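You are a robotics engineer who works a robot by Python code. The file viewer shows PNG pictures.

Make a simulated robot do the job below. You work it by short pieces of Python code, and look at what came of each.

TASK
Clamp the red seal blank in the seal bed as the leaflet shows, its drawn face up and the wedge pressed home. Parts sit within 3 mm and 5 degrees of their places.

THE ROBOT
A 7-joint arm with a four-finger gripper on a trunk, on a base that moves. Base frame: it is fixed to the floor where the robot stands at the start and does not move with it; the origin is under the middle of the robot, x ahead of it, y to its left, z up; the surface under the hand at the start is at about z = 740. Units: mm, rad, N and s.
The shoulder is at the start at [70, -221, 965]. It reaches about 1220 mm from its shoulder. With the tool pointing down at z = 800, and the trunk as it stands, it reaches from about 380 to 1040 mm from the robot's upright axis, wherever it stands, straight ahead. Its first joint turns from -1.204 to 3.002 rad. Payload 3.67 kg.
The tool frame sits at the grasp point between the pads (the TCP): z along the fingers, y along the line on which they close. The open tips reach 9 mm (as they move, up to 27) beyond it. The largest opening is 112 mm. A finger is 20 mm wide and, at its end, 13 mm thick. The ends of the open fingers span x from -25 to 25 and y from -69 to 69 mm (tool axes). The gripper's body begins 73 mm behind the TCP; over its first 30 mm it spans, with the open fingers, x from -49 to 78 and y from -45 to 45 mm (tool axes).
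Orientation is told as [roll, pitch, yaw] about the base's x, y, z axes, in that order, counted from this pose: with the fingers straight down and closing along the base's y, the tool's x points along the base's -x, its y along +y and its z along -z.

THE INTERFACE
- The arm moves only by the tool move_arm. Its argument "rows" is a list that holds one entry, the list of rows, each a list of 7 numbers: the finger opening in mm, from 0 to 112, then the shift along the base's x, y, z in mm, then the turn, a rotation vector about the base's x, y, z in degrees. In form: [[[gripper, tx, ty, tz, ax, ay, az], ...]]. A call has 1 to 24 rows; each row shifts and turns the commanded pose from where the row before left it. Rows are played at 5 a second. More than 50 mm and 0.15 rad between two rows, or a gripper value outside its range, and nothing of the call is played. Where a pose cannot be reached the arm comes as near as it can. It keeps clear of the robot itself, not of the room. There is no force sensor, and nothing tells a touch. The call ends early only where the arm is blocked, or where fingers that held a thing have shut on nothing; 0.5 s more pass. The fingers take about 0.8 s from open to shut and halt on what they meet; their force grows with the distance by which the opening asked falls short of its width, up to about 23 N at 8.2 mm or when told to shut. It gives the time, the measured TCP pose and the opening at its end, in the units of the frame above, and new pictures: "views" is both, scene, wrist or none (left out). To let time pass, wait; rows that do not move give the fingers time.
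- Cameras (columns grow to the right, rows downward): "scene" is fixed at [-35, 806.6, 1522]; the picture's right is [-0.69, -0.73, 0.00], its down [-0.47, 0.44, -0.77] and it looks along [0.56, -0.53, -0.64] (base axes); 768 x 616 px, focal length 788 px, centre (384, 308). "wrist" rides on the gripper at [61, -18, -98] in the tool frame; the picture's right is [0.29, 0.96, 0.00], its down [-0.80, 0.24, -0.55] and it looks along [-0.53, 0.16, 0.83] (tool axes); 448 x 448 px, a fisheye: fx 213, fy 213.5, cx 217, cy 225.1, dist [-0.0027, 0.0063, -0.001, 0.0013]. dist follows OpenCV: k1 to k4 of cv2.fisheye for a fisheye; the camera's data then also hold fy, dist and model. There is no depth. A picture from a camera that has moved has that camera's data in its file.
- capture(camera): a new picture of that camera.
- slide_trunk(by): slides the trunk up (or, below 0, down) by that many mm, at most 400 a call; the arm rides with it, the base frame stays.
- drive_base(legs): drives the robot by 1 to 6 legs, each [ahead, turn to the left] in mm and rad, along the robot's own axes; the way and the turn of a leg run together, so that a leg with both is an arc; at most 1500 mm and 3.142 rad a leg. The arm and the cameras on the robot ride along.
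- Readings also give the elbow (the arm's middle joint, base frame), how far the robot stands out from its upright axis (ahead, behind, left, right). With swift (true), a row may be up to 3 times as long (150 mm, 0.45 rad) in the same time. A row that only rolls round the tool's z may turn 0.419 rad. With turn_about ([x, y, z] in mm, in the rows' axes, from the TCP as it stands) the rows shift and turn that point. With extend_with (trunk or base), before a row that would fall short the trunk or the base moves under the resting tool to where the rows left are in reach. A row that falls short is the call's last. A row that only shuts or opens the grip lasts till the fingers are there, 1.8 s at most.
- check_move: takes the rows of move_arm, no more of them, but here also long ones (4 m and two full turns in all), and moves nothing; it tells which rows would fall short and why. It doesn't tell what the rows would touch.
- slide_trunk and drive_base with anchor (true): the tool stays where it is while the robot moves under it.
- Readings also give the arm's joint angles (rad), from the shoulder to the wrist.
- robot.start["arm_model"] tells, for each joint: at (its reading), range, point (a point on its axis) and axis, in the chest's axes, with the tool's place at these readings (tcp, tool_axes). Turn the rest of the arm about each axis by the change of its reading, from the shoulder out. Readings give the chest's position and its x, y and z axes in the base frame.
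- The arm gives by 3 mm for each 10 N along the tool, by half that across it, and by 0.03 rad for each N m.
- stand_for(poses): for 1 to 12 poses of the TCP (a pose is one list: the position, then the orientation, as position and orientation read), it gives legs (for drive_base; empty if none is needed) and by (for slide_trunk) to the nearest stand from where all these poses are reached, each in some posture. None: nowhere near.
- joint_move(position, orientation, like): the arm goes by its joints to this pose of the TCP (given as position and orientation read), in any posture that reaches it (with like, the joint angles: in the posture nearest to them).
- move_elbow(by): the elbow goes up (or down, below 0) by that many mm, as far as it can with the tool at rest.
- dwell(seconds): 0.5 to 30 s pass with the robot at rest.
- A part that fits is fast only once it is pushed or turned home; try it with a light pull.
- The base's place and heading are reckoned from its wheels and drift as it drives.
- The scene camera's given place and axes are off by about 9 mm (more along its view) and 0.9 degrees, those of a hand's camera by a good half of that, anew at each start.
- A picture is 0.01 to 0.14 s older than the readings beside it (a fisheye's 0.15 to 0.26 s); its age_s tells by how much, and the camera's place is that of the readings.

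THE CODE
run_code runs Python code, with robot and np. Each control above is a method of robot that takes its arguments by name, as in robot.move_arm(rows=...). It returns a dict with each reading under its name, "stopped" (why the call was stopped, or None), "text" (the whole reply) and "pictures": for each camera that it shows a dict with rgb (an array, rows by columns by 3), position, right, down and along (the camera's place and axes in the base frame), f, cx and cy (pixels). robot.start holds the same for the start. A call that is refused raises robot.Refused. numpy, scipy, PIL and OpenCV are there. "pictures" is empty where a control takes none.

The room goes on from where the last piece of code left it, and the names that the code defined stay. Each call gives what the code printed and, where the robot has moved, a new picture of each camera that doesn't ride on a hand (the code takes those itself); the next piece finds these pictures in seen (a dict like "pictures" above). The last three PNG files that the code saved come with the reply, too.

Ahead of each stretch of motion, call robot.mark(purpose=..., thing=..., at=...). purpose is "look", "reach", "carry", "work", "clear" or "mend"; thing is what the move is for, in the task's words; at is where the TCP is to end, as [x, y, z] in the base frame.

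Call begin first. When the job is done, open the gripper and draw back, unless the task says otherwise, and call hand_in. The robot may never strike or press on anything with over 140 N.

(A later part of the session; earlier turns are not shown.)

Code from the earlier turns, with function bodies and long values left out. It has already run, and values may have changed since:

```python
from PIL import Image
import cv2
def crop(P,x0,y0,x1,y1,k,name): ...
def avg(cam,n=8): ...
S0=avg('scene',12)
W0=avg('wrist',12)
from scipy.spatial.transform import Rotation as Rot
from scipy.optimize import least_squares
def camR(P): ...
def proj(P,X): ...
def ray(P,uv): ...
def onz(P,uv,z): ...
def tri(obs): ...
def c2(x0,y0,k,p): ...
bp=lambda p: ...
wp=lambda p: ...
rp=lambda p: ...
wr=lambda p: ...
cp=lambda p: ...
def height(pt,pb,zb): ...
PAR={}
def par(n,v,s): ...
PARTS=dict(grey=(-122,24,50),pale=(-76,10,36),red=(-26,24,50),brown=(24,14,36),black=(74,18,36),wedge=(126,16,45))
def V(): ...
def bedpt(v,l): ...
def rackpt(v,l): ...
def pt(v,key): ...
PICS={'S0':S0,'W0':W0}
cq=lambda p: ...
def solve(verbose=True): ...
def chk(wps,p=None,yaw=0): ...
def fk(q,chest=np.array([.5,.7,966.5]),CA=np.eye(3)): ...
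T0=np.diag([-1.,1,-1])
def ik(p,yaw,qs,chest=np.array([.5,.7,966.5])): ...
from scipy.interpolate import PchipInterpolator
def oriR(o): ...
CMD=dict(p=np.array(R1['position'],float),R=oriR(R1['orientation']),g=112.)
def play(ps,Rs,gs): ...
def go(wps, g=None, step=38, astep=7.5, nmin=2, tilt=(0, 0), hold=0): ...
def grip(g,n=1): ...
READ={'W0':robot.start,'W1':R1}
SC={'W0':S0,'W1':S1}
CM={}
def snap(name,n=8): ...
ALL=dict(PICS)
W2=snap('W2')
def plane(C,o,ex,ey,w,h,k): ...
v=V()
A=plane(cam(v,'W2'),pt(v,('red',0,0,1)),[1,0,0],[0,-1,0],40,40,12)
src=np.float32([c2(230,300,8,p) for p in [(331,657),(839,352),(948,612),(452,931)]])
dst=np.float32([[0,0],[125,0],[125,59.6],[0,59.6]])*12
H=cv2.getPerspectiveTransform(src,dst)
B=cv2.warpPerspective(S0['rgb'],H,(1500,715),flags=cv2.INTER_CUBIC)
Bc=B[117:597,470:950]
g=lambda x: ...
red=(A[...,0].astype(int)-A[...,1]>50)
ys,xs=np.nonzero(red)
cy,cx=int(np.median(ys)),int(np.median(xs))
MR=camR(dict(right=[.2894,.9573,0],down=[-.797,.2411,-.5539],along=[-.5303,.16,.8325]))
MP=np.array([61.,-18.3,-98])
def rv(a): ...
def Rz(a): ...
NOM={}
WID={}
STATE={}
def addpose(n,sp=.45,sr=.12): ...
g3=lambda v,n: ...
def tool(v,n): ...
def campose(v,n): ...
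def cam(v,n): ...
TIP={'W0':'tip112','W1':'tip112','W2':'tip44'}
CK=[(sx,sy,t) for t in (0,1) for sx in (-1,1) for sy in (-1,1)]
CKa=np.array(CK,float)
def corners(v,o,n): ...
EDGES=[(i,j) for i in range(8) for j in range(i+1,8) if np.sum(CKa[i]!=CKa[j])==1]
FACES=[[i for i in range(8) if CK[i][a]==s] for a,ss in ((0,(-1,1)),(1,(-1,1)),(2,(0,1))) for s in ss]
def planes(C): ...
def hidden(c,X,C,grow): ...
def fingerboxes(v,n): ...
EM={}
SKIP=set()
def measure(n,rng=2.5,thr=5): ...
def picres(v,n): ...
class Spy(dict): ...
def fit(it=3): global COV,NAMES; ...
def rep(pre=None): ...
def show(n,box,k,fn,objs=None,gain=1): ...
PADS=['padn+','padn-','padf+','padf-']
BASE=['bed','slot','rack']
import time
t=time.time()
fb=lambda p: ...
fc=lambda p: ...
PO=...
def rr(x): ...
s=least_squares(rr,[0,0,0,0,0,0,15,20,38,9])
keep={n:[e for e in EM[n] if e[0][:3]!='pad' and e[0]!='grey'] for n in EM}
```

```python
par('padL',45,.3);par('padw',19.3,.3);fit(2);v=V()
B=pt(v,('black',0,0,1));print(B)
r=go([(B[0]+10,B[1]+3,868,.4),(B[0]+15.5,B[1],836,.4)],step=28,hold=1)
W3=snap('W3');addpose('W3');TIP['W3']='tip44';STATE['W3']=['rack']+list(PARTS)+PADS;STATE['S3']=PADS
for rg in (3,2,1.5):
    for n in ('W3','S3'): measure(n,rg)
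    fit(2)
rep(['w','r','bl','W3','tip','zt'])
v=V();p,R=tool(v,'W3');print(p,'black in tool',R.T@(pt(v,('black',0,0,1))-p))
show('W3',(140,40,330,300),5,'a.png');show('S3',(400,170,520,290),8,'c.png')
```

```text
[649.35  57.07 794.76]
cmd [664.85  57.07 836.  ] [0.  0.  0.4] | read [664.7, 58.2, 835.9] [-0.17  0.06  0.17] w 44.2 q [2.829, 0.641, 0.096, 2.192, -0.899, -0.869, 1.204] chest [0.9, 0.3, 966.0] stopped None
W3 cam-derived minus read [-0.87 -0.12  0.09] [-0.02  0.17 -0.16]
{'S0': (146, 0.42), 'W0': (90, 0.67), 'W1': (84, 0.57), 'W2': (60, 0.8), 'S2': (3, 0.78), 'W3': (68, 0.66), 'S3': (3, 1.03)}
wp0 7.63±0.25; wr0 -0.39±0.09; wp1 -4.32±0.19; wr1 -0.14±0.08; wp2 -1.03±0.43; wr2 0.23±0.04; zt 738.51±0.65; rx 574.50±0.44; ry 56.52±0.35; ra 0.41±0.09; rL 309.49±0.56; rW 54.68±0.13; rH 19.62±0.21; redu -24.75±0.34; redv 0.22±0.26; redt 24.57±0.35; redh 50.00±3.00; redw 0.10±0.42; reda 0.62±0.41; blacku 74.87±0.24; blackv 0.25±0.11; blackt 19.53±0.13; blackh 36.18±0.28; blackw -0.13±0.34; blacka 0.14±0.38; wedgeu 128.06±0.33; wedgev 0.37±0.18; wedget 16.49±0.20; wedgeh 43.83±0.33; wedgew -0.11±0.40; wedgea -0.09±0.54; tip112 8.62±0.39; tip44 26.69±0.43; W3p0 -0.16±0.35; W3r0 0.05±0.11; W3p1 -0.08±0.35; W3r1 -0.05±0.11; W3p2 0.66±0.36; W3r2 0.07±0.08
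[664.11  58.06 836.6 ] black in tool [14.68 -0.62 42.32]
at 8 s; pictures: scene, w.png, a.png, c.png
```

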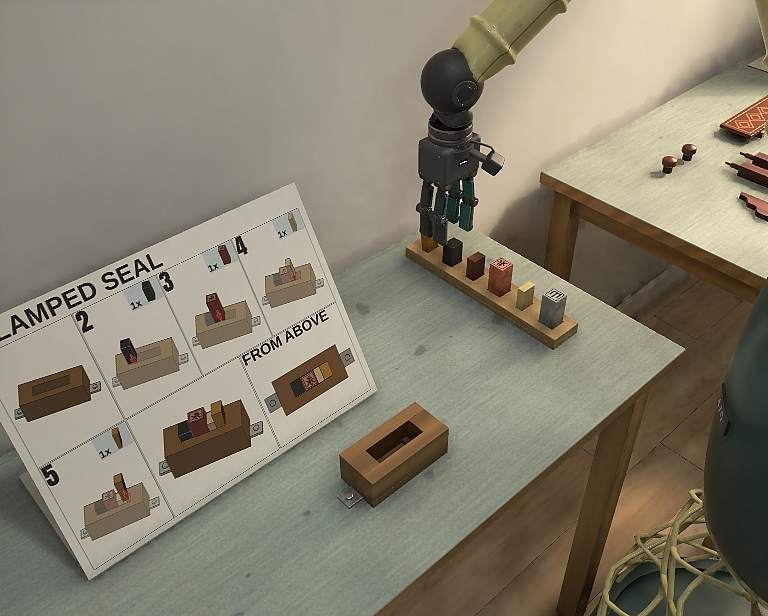

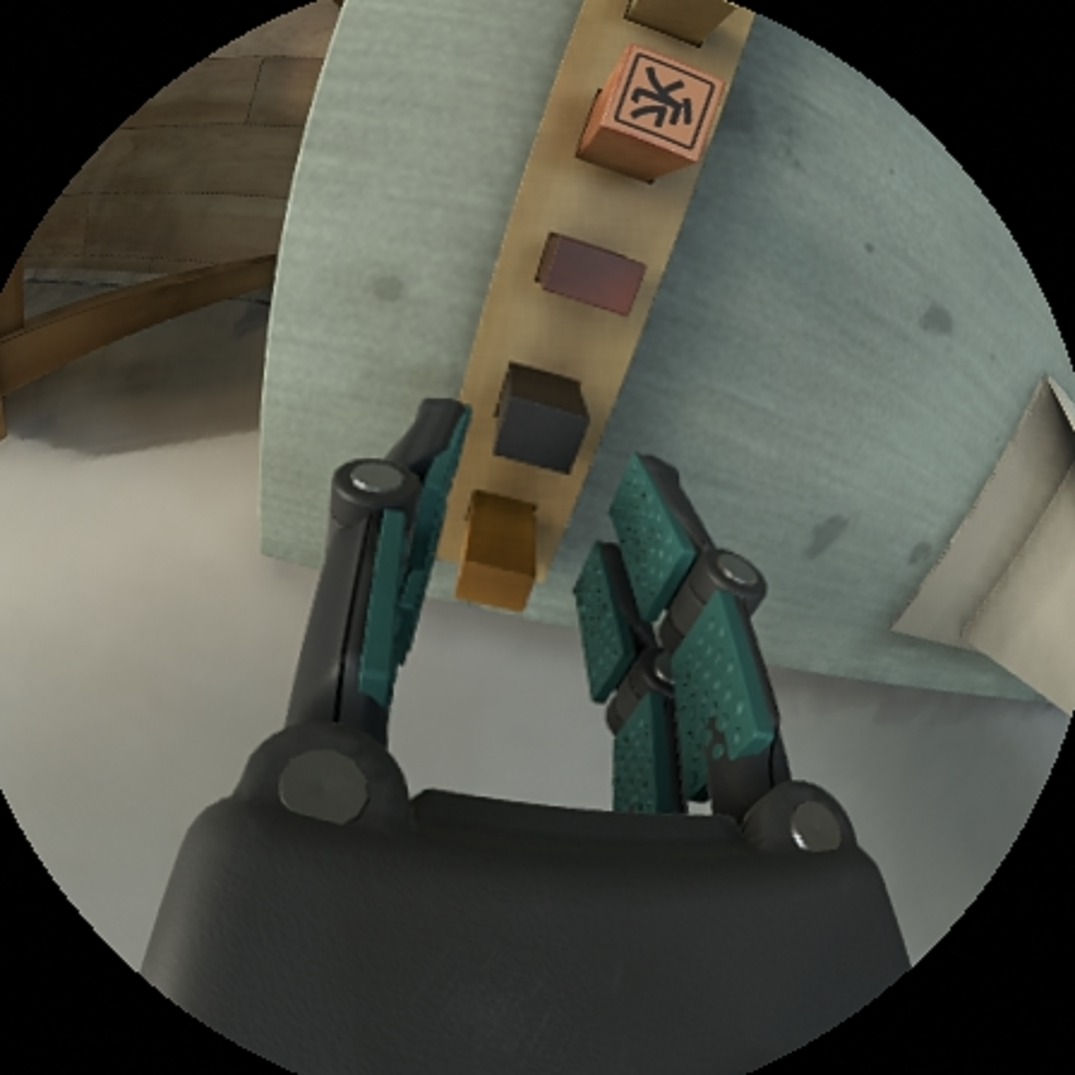

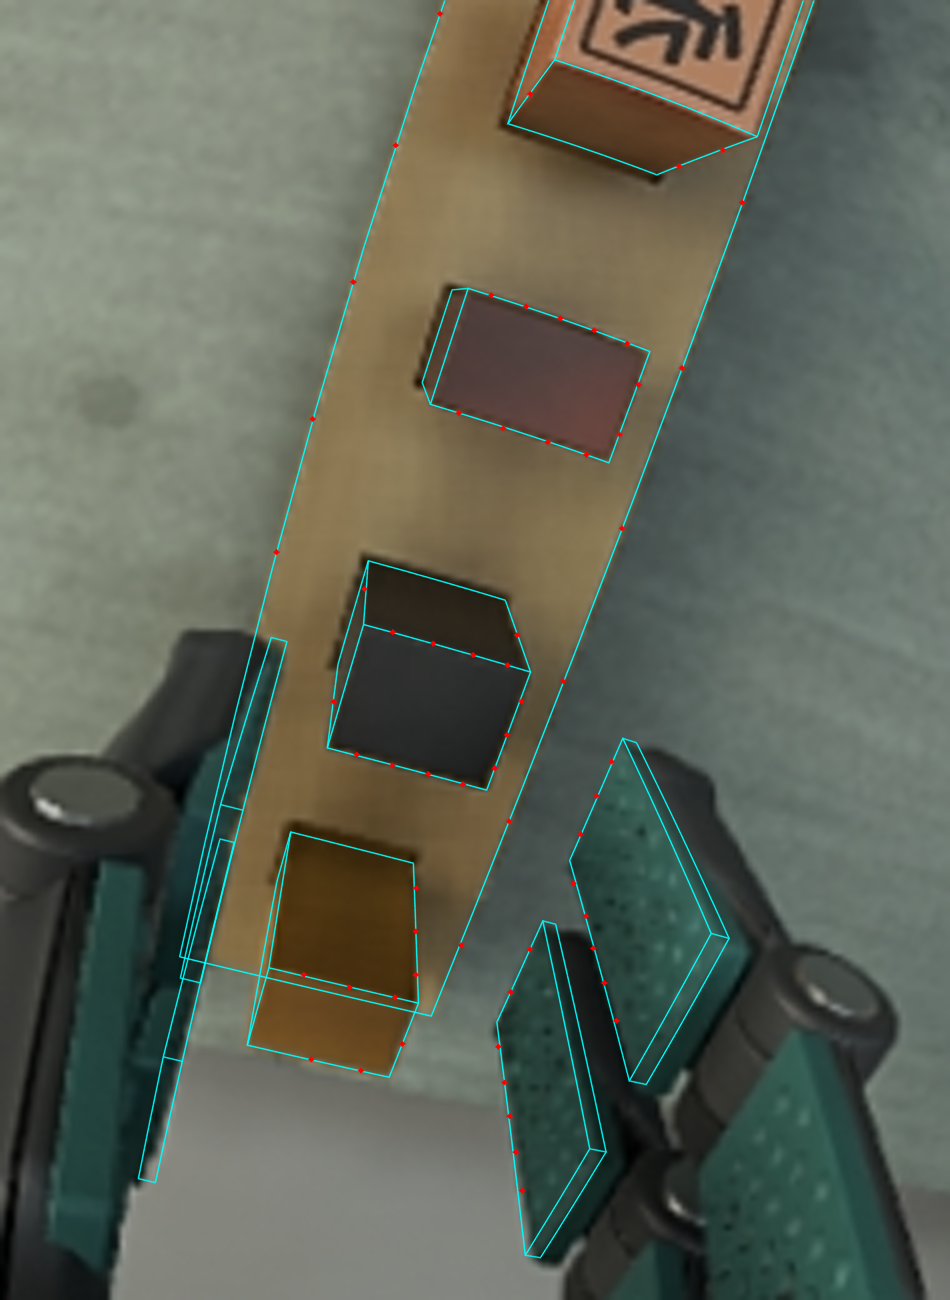

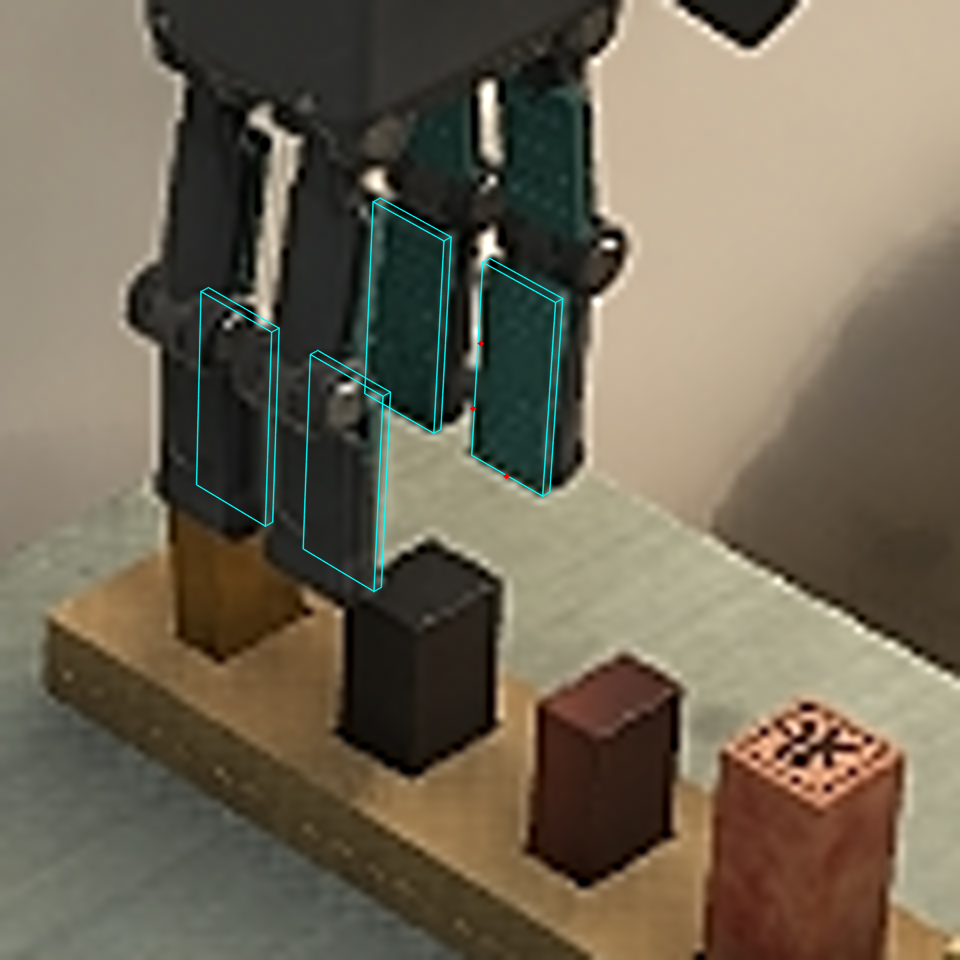

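```python
c=CMD['p']
r=go([(c[0]+.3,c[1]-.7,c[2]-26.5,.5)],step=14)
r=grip(0)
W4=snap('W4');addpose('W4')
crop(W4,140,120,330,330,5,'a.png');crop(SC['W4'],400,190,520,300,8,'c.png')
```

```text
cmd [665.15  56.37 809.5 ] [0.  0.  0.5] | read [663.5, 56.9, 810.2] [-0.17  0.11  0.69] w 44.2 q [2.786, 0.641, 0.087, 2.204, -0.941, -0.819, 1.223] chest [0.8, 0.5, 966.2] stopped None
cmd [665.15  56.37 809.5 ] [0.  0.  0.5] | read [664.1, 56.0, 810.2] [-0.06  0.23  0.69] w 25.1 q [2.786, 0.641, 0.087, 2.203, -0.937, -0.82, 1.22] chest [0.7, 0.5, 966.2] stopped None
W4 cam-derived minus read [-0.51  0.22 -0.2 ] [-0.15  0.03 -0.16]
at 10 s; pictures: scene, w.png, a.png, c.png
```

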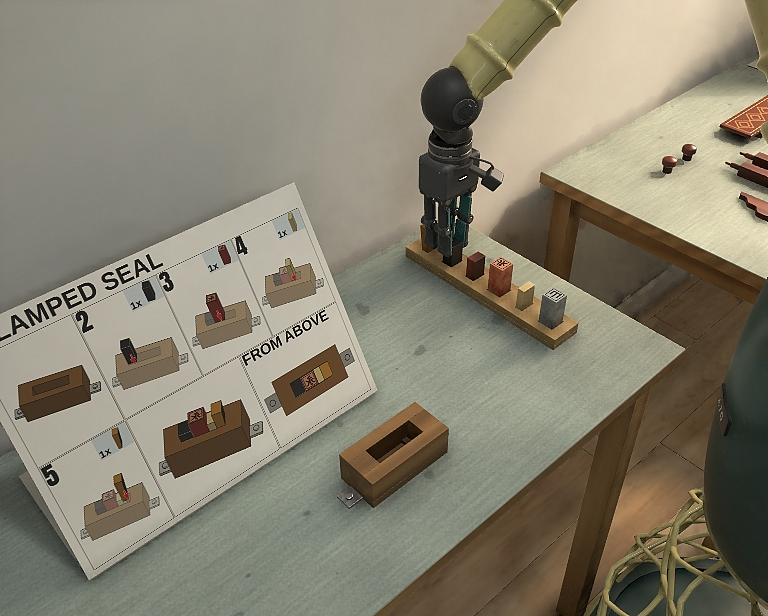

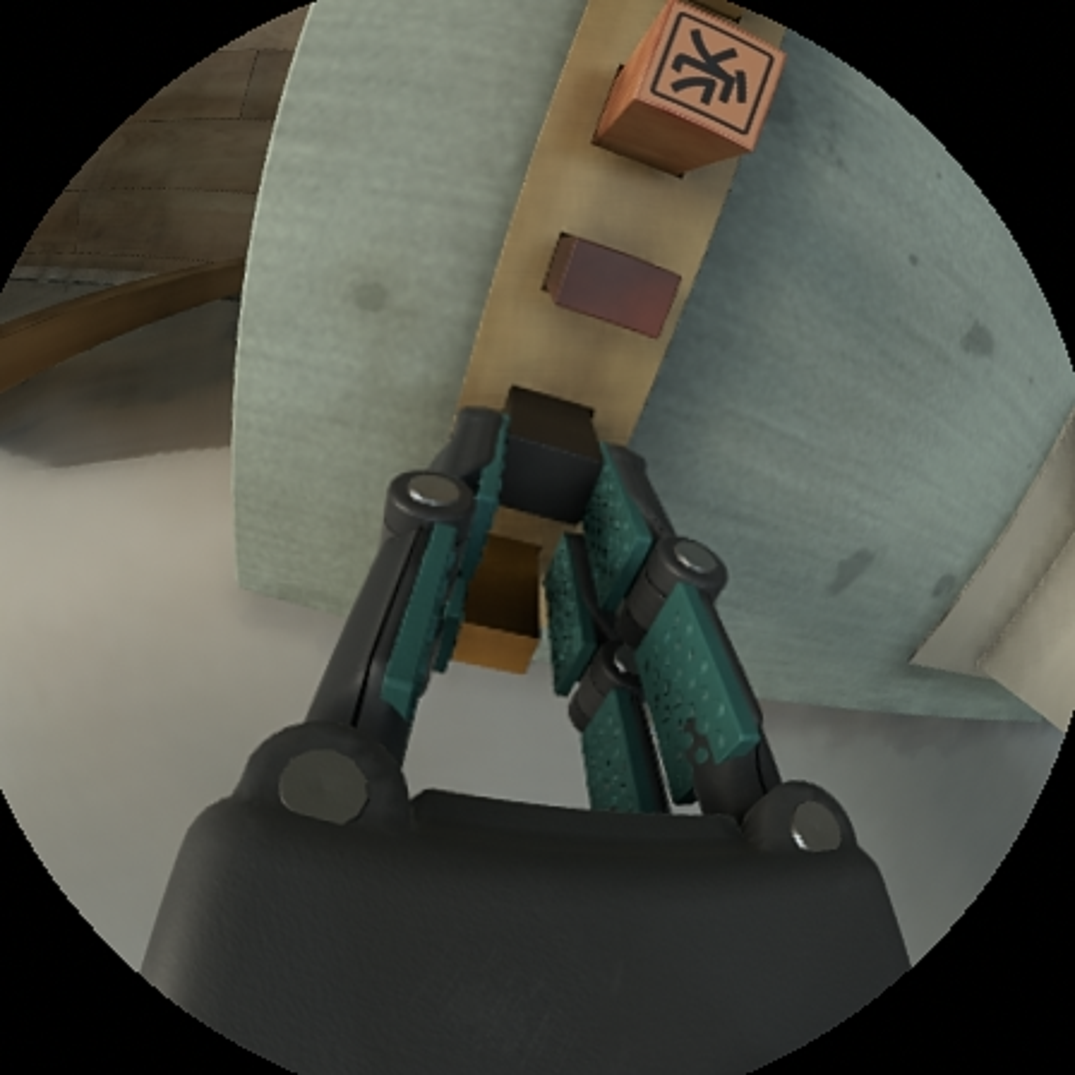

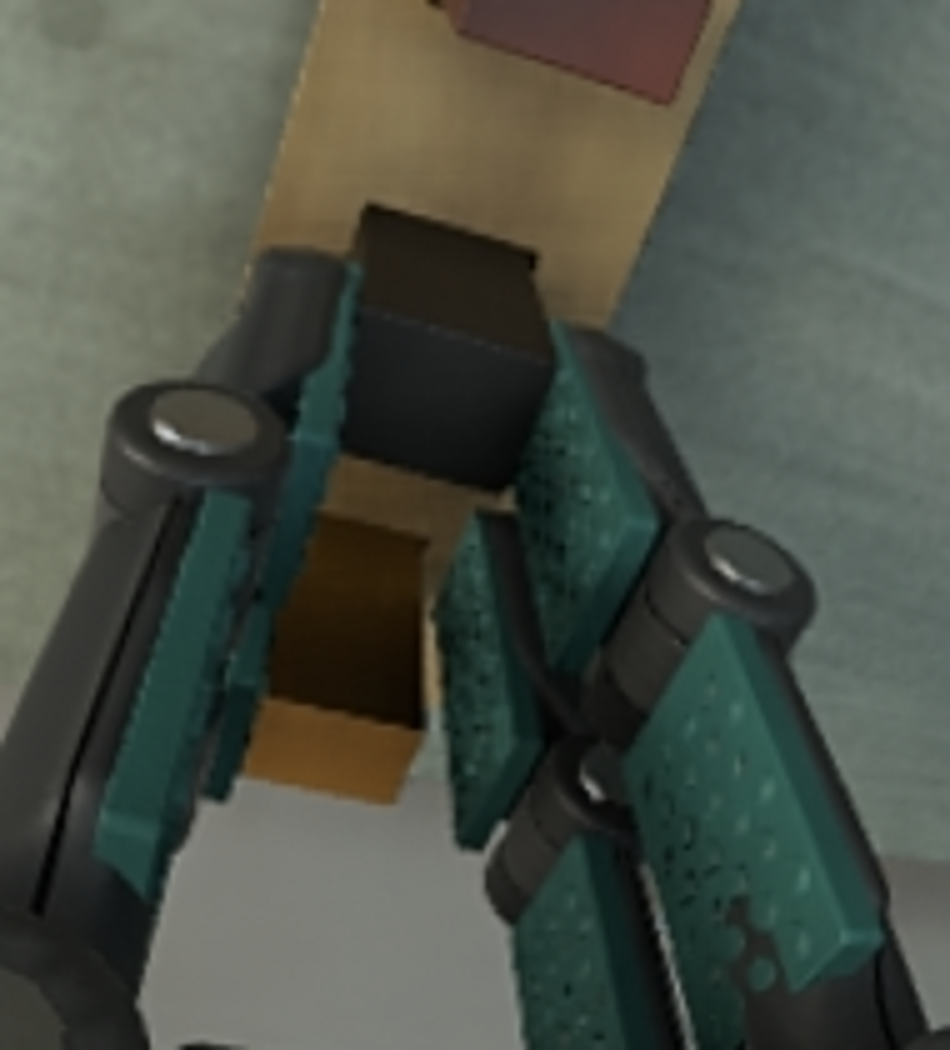

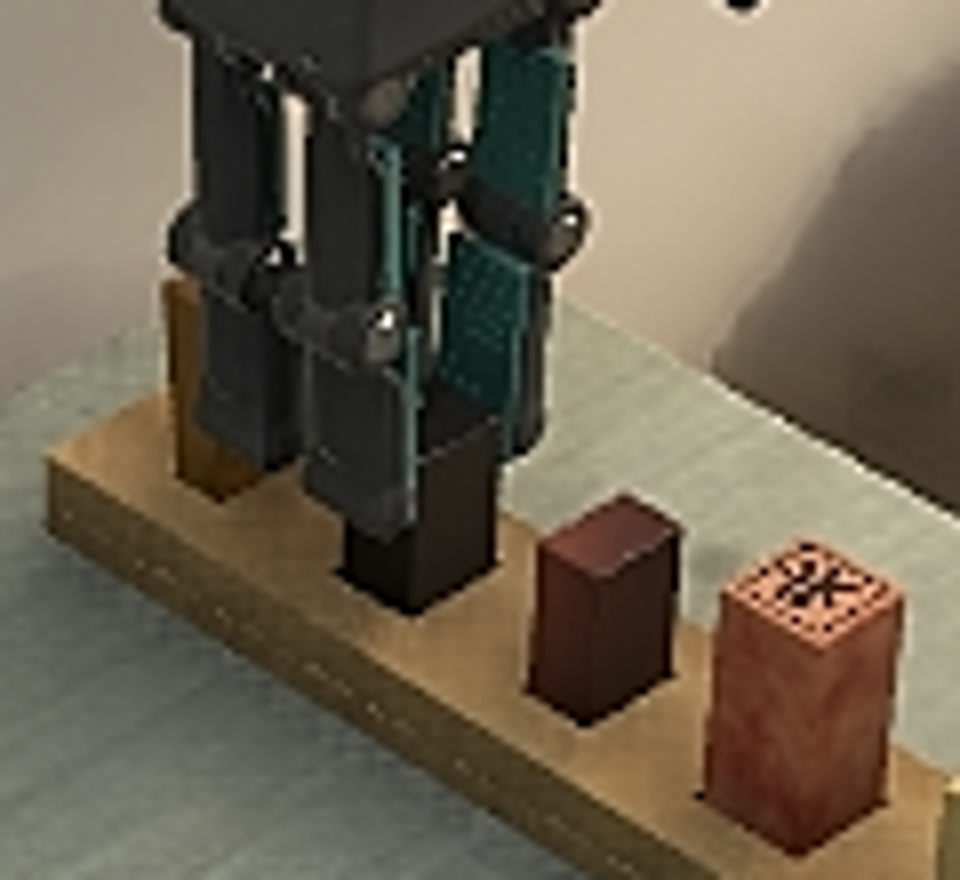

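```python
robot.mark(purpose='carry',thing='black spacer',at=[420,401,813])
c=CMD['p'].copy()
def carry(end,lift=24):
    c=CMD['p'].copy();y0=np.degrees(Rot.from_matrix(CMD['R']).as_euler('xyz'))[2]
    zc=max(end[2]+25,c[2]+75)
    K=np.array([(c[0],c[1],c[2]+lift,y0),(c[0]-3,c[1]+12,c[2]+lift+28,y0-2),((c[0]*.7+420*.3),c[1]+75,zc,-22),(420+(c[0]-420)*.13,255,zc,-66),(end[0],end[1]-22,end[2]+15,end[3]+1),end],float)
    d=np.maximum(np.linalg.norm(np.diff(K[:,:3],axis=0),axis=1)/np.array([22,36,38,36,14]),np.abs(np.diff(K[:,3]))/7.2)
    s=np.r_[0,np.cumsum(d)];n=min(20,int(np.ceil(s[-1])));Q=PchipInterpolator(s,K)(np.arange(1,n+1)/n*s[-1])
    Q=np.vstack([[(c[0],c[1],c[2]+lift*a,y0) for a in (.17,.5,1)],Q,Q[-1:]])
    return play(list(Q[:,:3]),[Rz(a) for a in Q[:,3]],[CMD['g']]*len(Q))
r=carry((420.3,397,860,-89.6))
W5=snap('W5');addpose('W5')
crop(W5,140,90,330,330,5,'a.png');crop(SC['W5'],315,360,465,520,7,'c.png')
```

```text
cmd [420.3 397.  860. ] [  0.    0.  -89.6] | read [419.8, 397.3, 861.9] [  0.    -0.11 -89.78] w 25.1 q [2.787, -0.229, 0.471, 2.025, 0.049, -0.703, 2.684] chest [0.6, 0.8, 967.0] stopped None
W5 cam-derived minus read [-1.02  1.05 -1.22] [ 0.08 -0.03  0.03]
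at 15 s; pictures: scene, w.png, a.png, c.png
```

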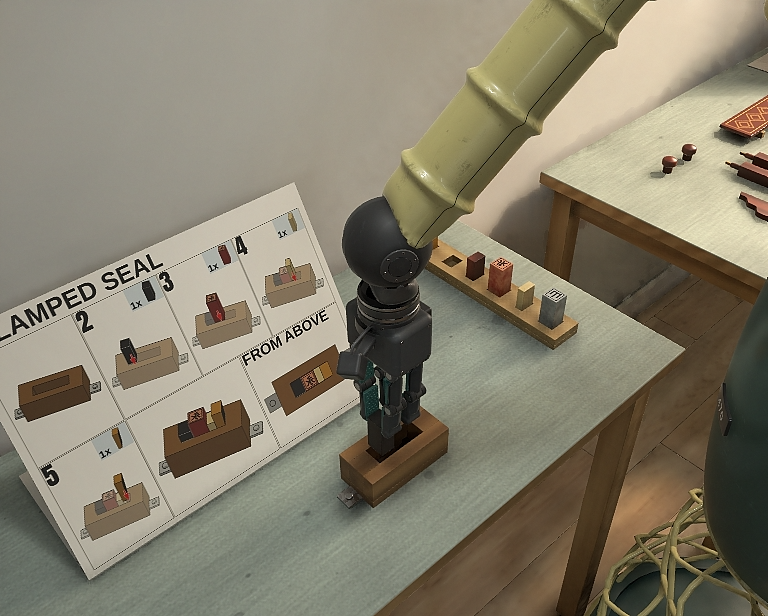

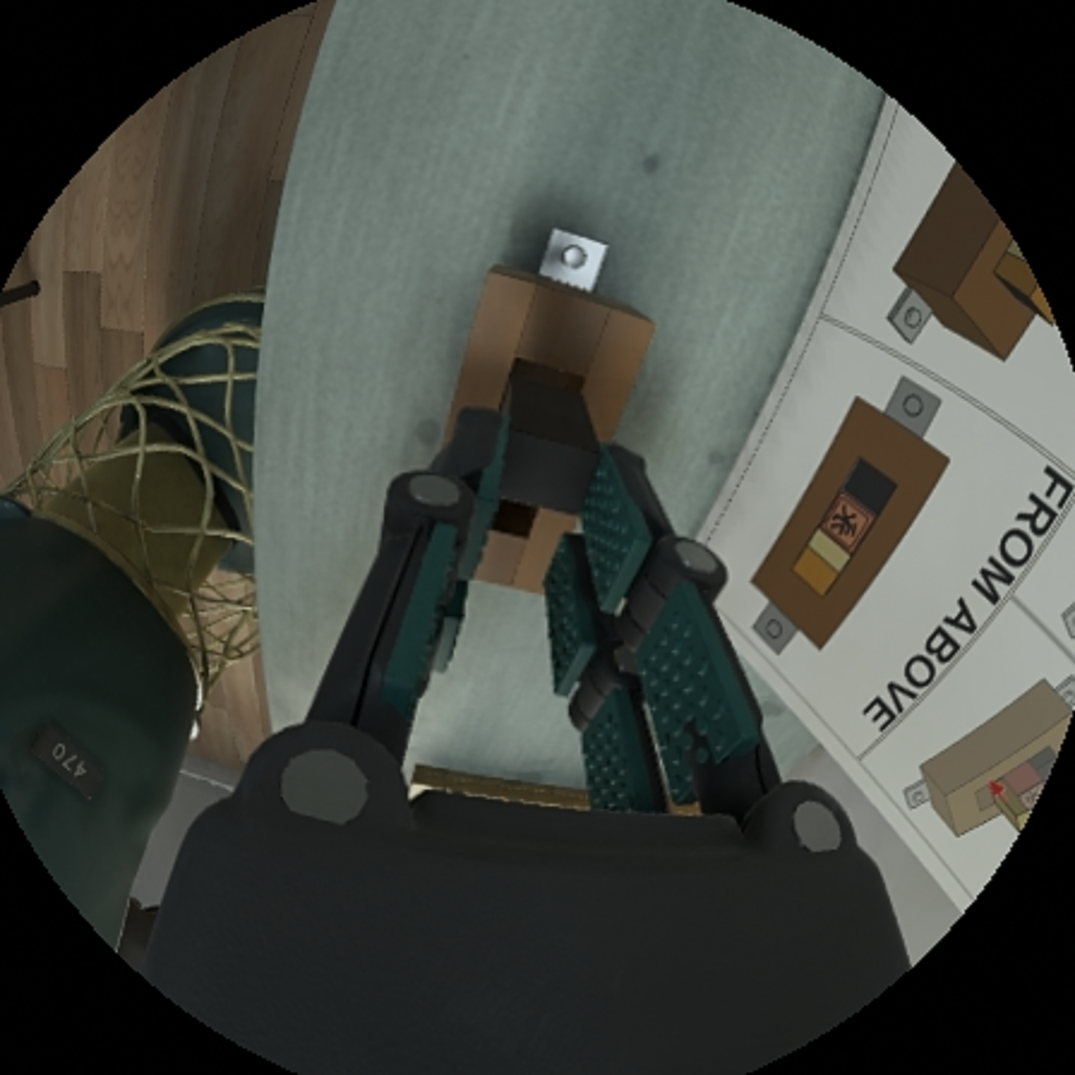

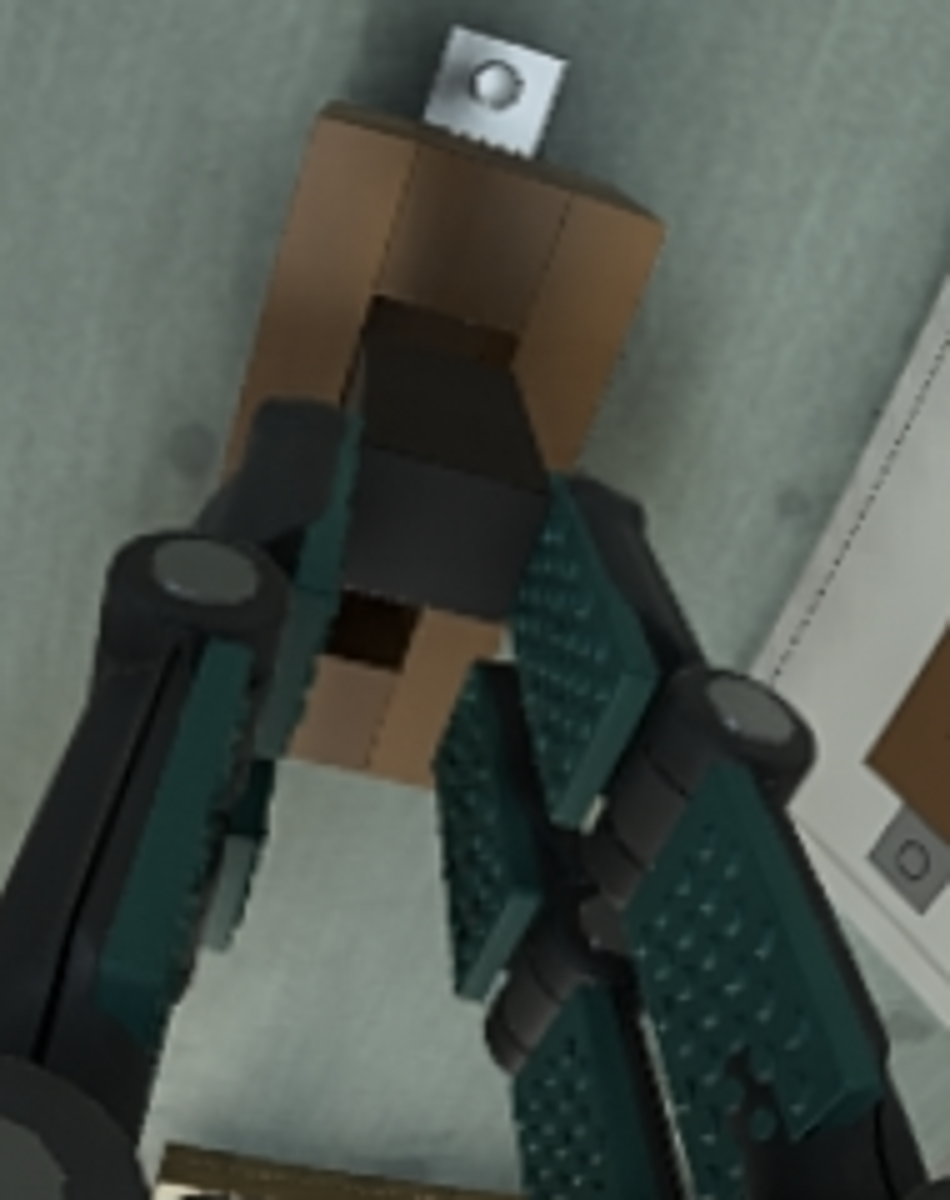

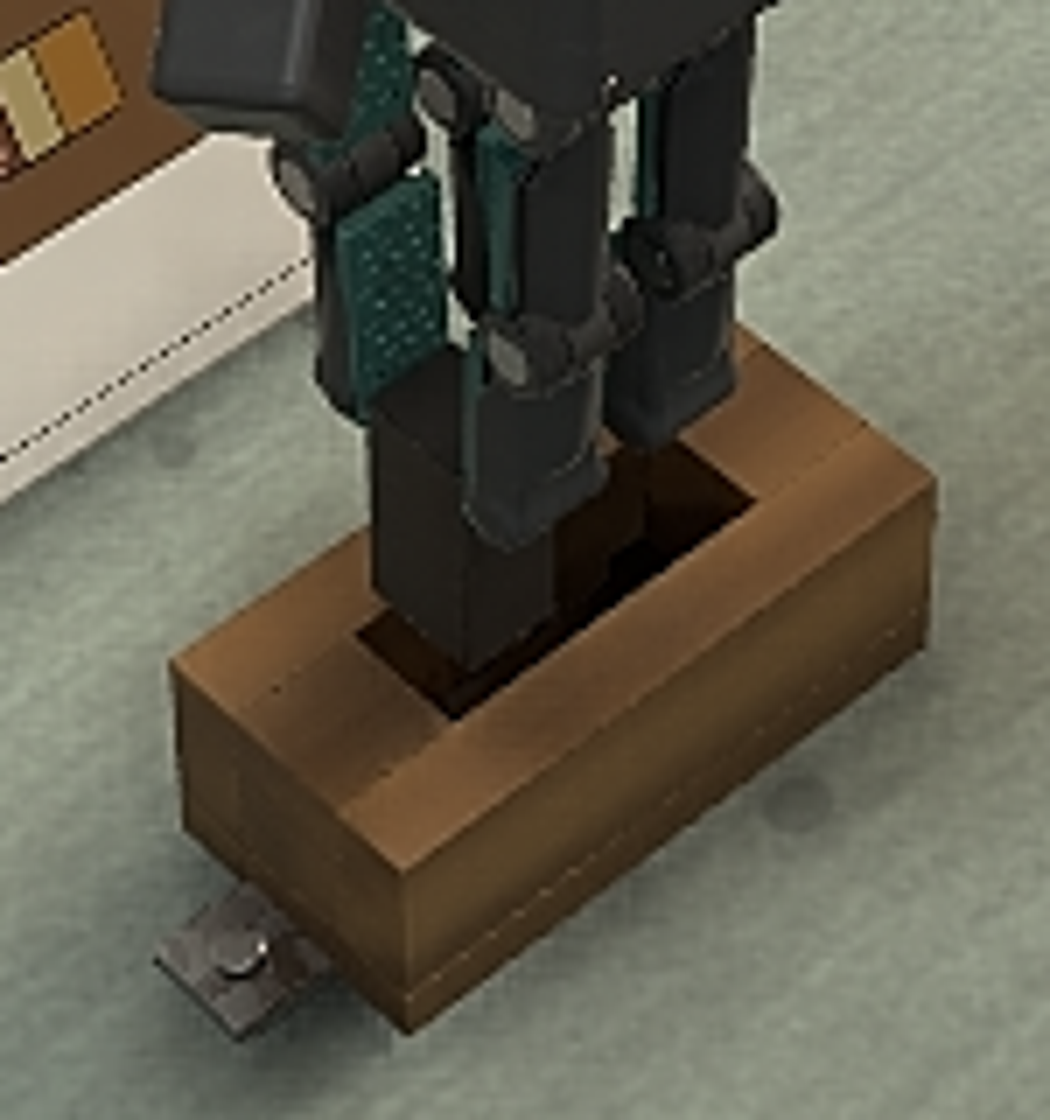

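```python
par('tip25',27,1);par('pocket',12,3)
def held(q,x,z):
    o='h_'+q
    for i,(a,s) in enumerate(((-x,2),(0,.4),(-z,3))): par(o+f'p{i}',a,s)
    for i,s in enumerate((.7,3,.5)): par(o+f'r{i}',0,s)
held('black',14.7,18)
TIP['W4']=TIP['W5']='tip25'
STATE['W4']=['rack','red','brown','wedge']+PADS
STATE['W5']=['bed','slot','h_black']+PADS;STATE['S5']=['bed','slot','h_black']+PADS
for rg in (3,2.5,2,1.5):
    for n in ('W4','W5','S5'): measure(n,rg,3)
    fit(2)
rep(['w','b','s','p','h_','W5','W4','tip','zt','gap'])
def inbed(v,X): return (np.array(X)-[v['bx'],v['by'],v['zt']+v['bH']])@Rz(v['ba'])
v=V();print(inbed(v,corners(v,'h_black','W5')));print(inbed(v,corners(v,'slot','W5'))[4:]);print(tool(v,'W5'))
show('W5',(175,100,285,260),8,'a.png',gain=1.6);show('S5',(335,380,455,510),9,'c.png',gain=1.6)
Image.fromarray(np.hstack([cv2.resize((255*(P['rgb'][145:235,195:270]/255.)**.55).astype(np.uint8),None,fx=9,fy=9,interpolation=cv2.INTER_CUBIC) for P in (W4,W5)])).save('b.png')
```

```text
{'S0': (146, 0.4), 'W0': (90, 0.71), 'W1': (84, 0.59), 'W2': (60, 0.85), 'S2': (3, 0.73), 'W3': (68, 0.86), 'S3': (3, 1.9), 'W4': (59, 0.56), 'W5': (54, 0.91), 'S5': (55, 0.4)}
sp0 5.66±1.21; sr0 -0.31±0.05; wp0 7.68±0.22; wr0 -0.49±0.07; sp1 2.82±1.00; sr1 -1.80±0.06; wp1 -4.25±0.16; wr1 -0.16±0.07; sp2 -1.88±1.15; sr2 -0.62±0.05; wp2 -0.73±0.40; wr2 0.23±0.04; zt 739.51±0.52; bx 419.75±0.33; by 389.57±0.31; ba 0.40±0.07; bL 124.61±0.16; bW 59.99±0.11; bH 45.34±0.17; sL 71.10±0.18; sW 25.73±0.12; so 0.30±0.09; sD 35.00±4.00; pw 24.47±0.31; paleu -74.90±0.25; palev 0.18±0.18; palet 11.65±0.25; paleh 36.28±0.32; palew 0.33±0.37; palea 0.05±0.52; brownu 25.13±0.20; brownv 0.32±0.08; brownt 16.12±0.07; brownh 36.16±0.25; brownw 0.03±0.32; browna 0.07±0.22; blacku 74.71±0.23; blackv 0.28±0.10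; blackt 19.48±0.11; blackh 36.15±0.26; blackw -0.06±0.33; blacka 0.16±0.38; wedgeu 127.82±0.31; wedgev 0.46±0.16; wedget 16.49±0.17; wedgeh 43.89±0.29; wedgew -0.14±0.39; wedgea -0.35±0.52; padw 19.17±0.28; padc 14.88±0.05; padL 45.00±0.30; tip112 8.47±0.36; tip44 26.19±0.39; gap 0.39±0.10; W4p0 0.01±0.27; W4r0 0.03±0.09; W4p1 0.67±0.28; W4r1 -0.00±0.10; W4p2 -0.99±0.27; W4r2 0.00±0.07; W5p0 0.26±0.34; W5r0 -0.25±0.09; W5p1 0.16±0.35; W5r1 -0.02±0.11; W5p2 -0.54±0.30; W5r2 -0.06±0.09; tip25 28.02±0.46; pocket 10.71±0.75; h_blackp0 -13.48±0.34; h_blackp1 -0.04±0.25; h_blackp2 -19.17±0.73; h_blackr0 -0.94±0.45; h_blackr1 1.84±0.49; h_blackr2 -0.15±0.40
[[-13.    32.84  10.28]
 [ 11.41  32.69   9.89]
 [-13.13  13.37   9.77]
 [ 11.28  13.21   9.38]
 [-12.26  31.6   57.11]
 [ 12.14  31.44  56.72]
 [-12.39  12.12  56.6 ]
 [ 12.01  11.97  56.21]]
[[-12.87 -35.25   0.  ]
 [-12.87  35.85   0.  ]
 [ 12.87 -35.25   0.  ]
 [ 12.87  35.85   0.  ]]
(array([419.55, 397.98, 860.75]), array([[-0.  ,  1.  ,  0.  ],
       [ 1.  ,  0.  , -0.01],
       [-0.01,  0.  , -1.  ]]))
at 15 s; pictures: a.png, c.png, b.png
```

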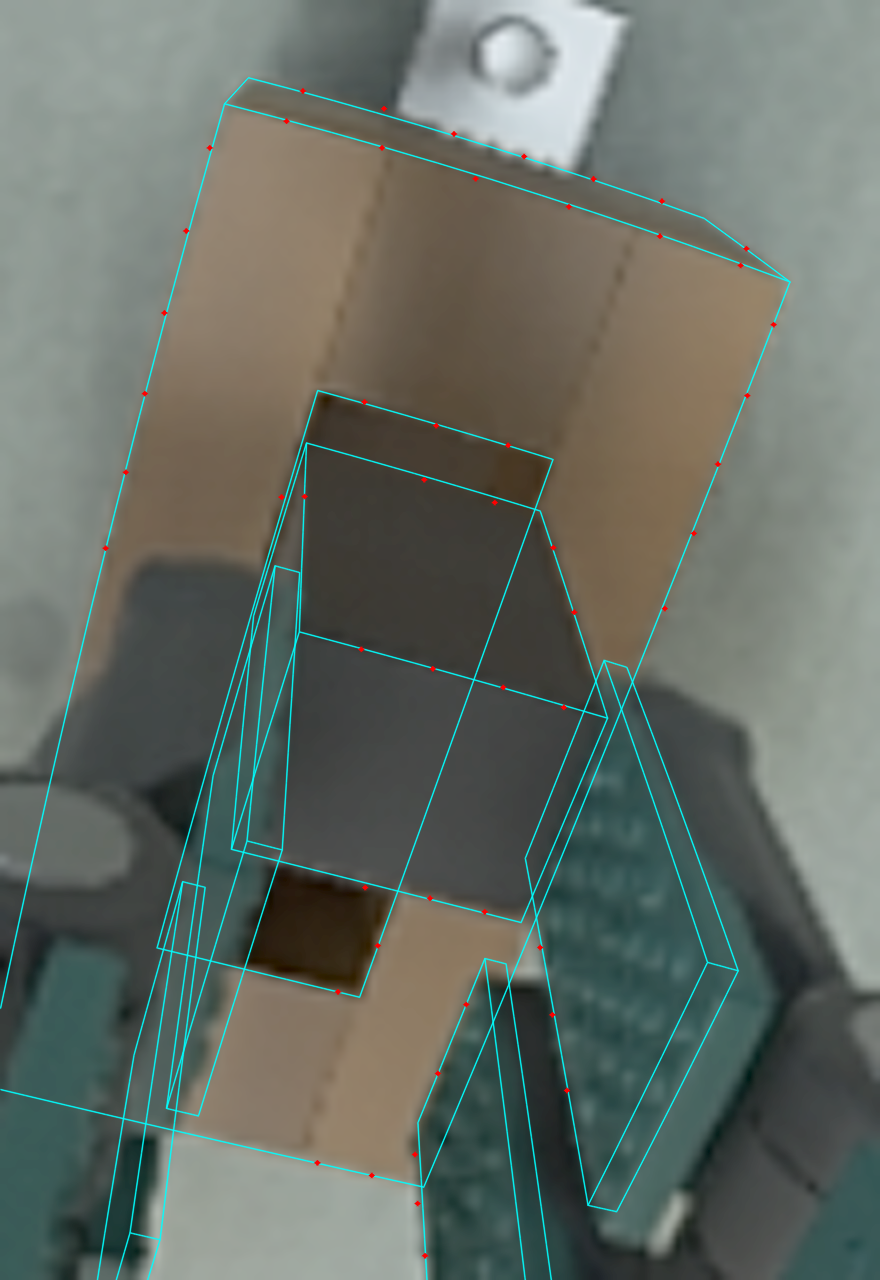

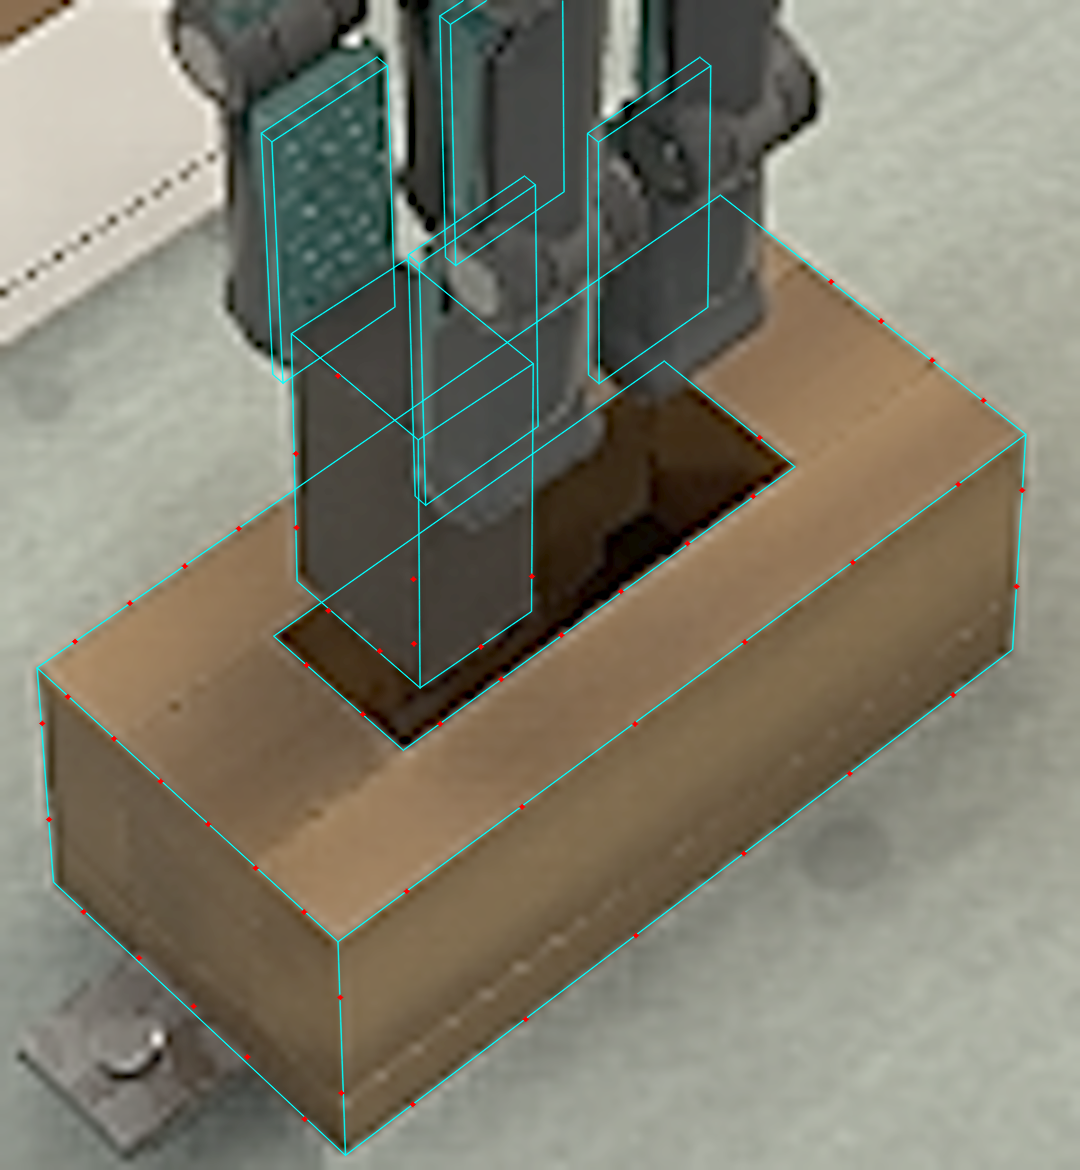

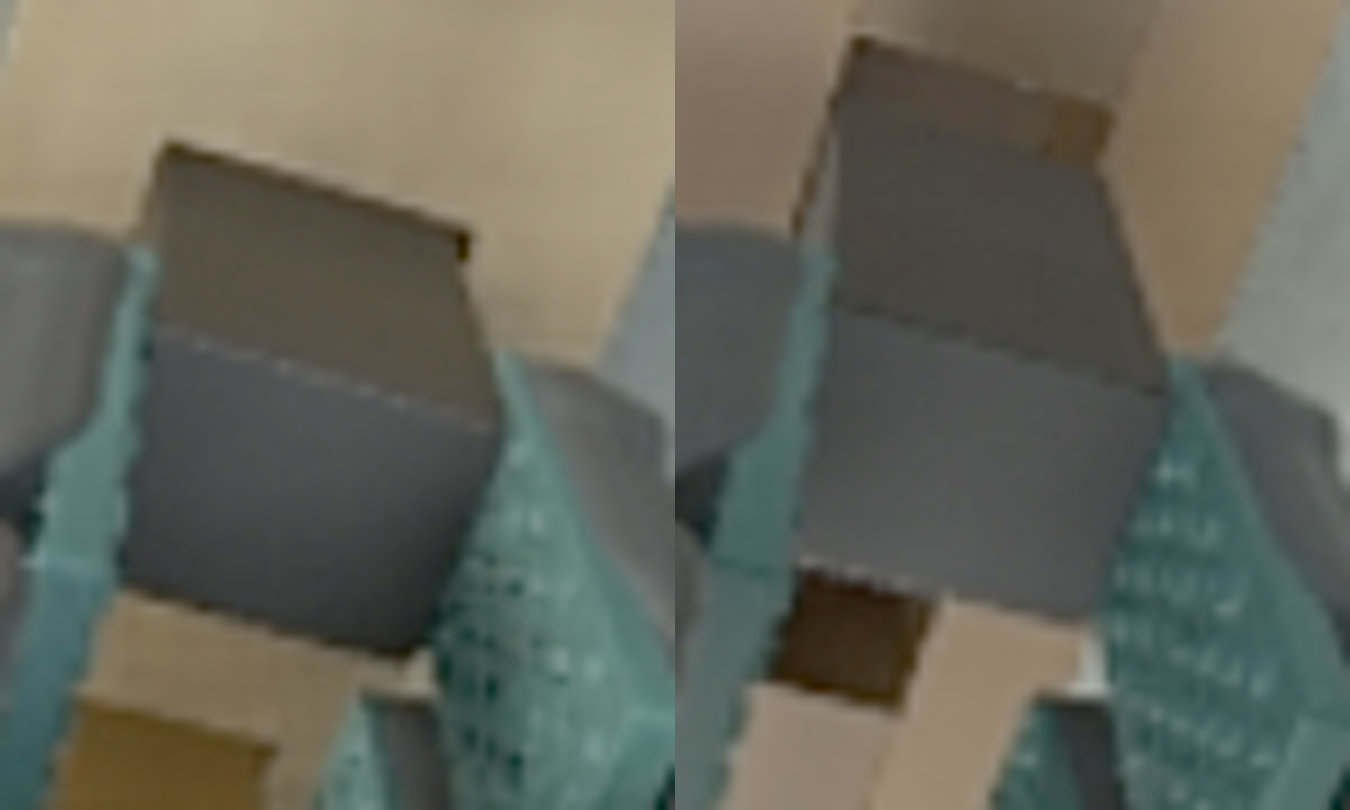

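```python
def onbedplane(v,n,uv,ax,val):
    C=cam(v,n);o=inbed(v,C['position']);d=ray(C,uv)@Rz(v['ba']);return o+d*(val-o[ax])/d[ax]
print(onbedplane(v,'W5',(235.6,161.2),0,12.87),onbedplane(v,'W0',wp((690,508)),1,35.85),[onbedplane(v,'S0',bp(p),0,12.87) for p in [(520,492),(622,422),(617,398),(655,372)]])
# the opening reads a little differently under load: give it its own offset
_c=corners
def corners(v,o,n):
    w='W'+n[1:]
    if o[:3]=='pad' and TIP[w]=='tip25':
        a=1 if o[3]=='n' else -1;b=1 if o[4]=='+' else -1;p,R=tool(v,w)
        return np.c_[a*v['padc']+CKa[:,0]*v['padw']/2,b*((WID[w]+v['gap25'])/2+1)+CKa[:,1],v['tip25']-CKa[:,2]*v['padL']]@R.T+p
    return _c(v,o,n)
par('gap25',-.5,1);par('tip25',26.6,.3)
for rg in (2,1.5):
    for n in ('W4','W5','S5'): measure(n,rg,3)
    fit(2)
v=V();C=inbed(v,corners(v,'h_black','W5'));print(C[:4].mean(0),C[4:].mean(0),v['gap25'],v['pocket'])
c5=CMD['p'].copy();foot5=C[:4].mean(0)
dx=float(np.clip(-foot5[0],0,1))
r=play([c5+[dx,.7,-4],c5+[dx,1,-8],c5+[dx,1,-11],c5+[dx,1,-14]],[CMD['R']]*4,[0]*4)
def look(n,objs,tip='tip25',sobjs=None):
    P=snap(n);addpose(n);TIP[n]=tip;s='S'+n[1:];STATE[n]=objs;STATE[s]=sobjs or objs
    for rg in (2.5,2,1.5):
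        measure(n,rg,3);measure(s,rg,3);fit(2)
    v=V();p,R=tool(v,n);print('tool',p,'minus cmd',p-CM[n]['p'],np.degrees(Rot.from_matrix(R@T0).as_euler('xyz')))
    for o in objs:
        if o[:2] in('h_','b_'):
            C=inbed(v,corners(v,o,n));print(o,'foot',C[:4].mean(0),'y',C[:4,1].min().round(2),C[:4,1].max().round(2),'top',C[4:].mean(0),'y',C[4:,1].min().round(2),C[4:,1].max().round(2))
    return P
W6=look('W6',['bed','slot','h_black'])
show('W6',(175,100,285,260),8,'a.png',gain=1.6);show('S6',(335,380,455,510),9,'c.png',gain=1.6)
def cmp(Ps,fn='b.png',box=(190,135,275,235),k=8): Image.fromarray(np.hstack([cv2.resize((255*(P['rgb'][box[1]:box[3],box[0]:box[2]]/255.)**.65).astype(np.uint8),None,fx=k,fy=k,interpolation=cv2.INTER_CUBIC) for P in Ps])).save(fn)
cmp([W5,W6])
```

```text
[ 12.87  21.82 -30.59] [ -0.32  35.85 -33.14] [array([ 12.87,  -3.44, -33.91]), array([ 12.87, -25.15, -34.75]), array([ 12.87, -24.05, -28.1 ]), array([ 12.87, -32.22, -28.4 ])]
[-0.87 23.03  9.84] [-0.12 21.76 56.58] 0.1923497526675368 10.60522043955124
cmd [421.17 398.   846.  ] [  0.    0.  -89.6] | read [419.8, 399.0, 846.9] [ -0.11  -0.11 -89.61] w 25.1 q [2.763, -0.232, 0.471, 2.025, 0.035, -0.677, 2.695] chest [0.5, 0.6, 966.6] stopped None
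W6 cam-derived minus read [-2.13  0.26 -0.88] [-0.07  0.01 -0.08]
tool [419.61 399.47 845.77] minus cmd [-1.57  1.47 -0.23] [ -0.05  -0.32 -89.66]
h_black foot [-0.39 24.81 -5.28] y 15.05 34.57 top [ 0.41 23.53 41.22] y 13.77 33.29
at 16 s; pictures: scene, a.png, c.png, b.png
```

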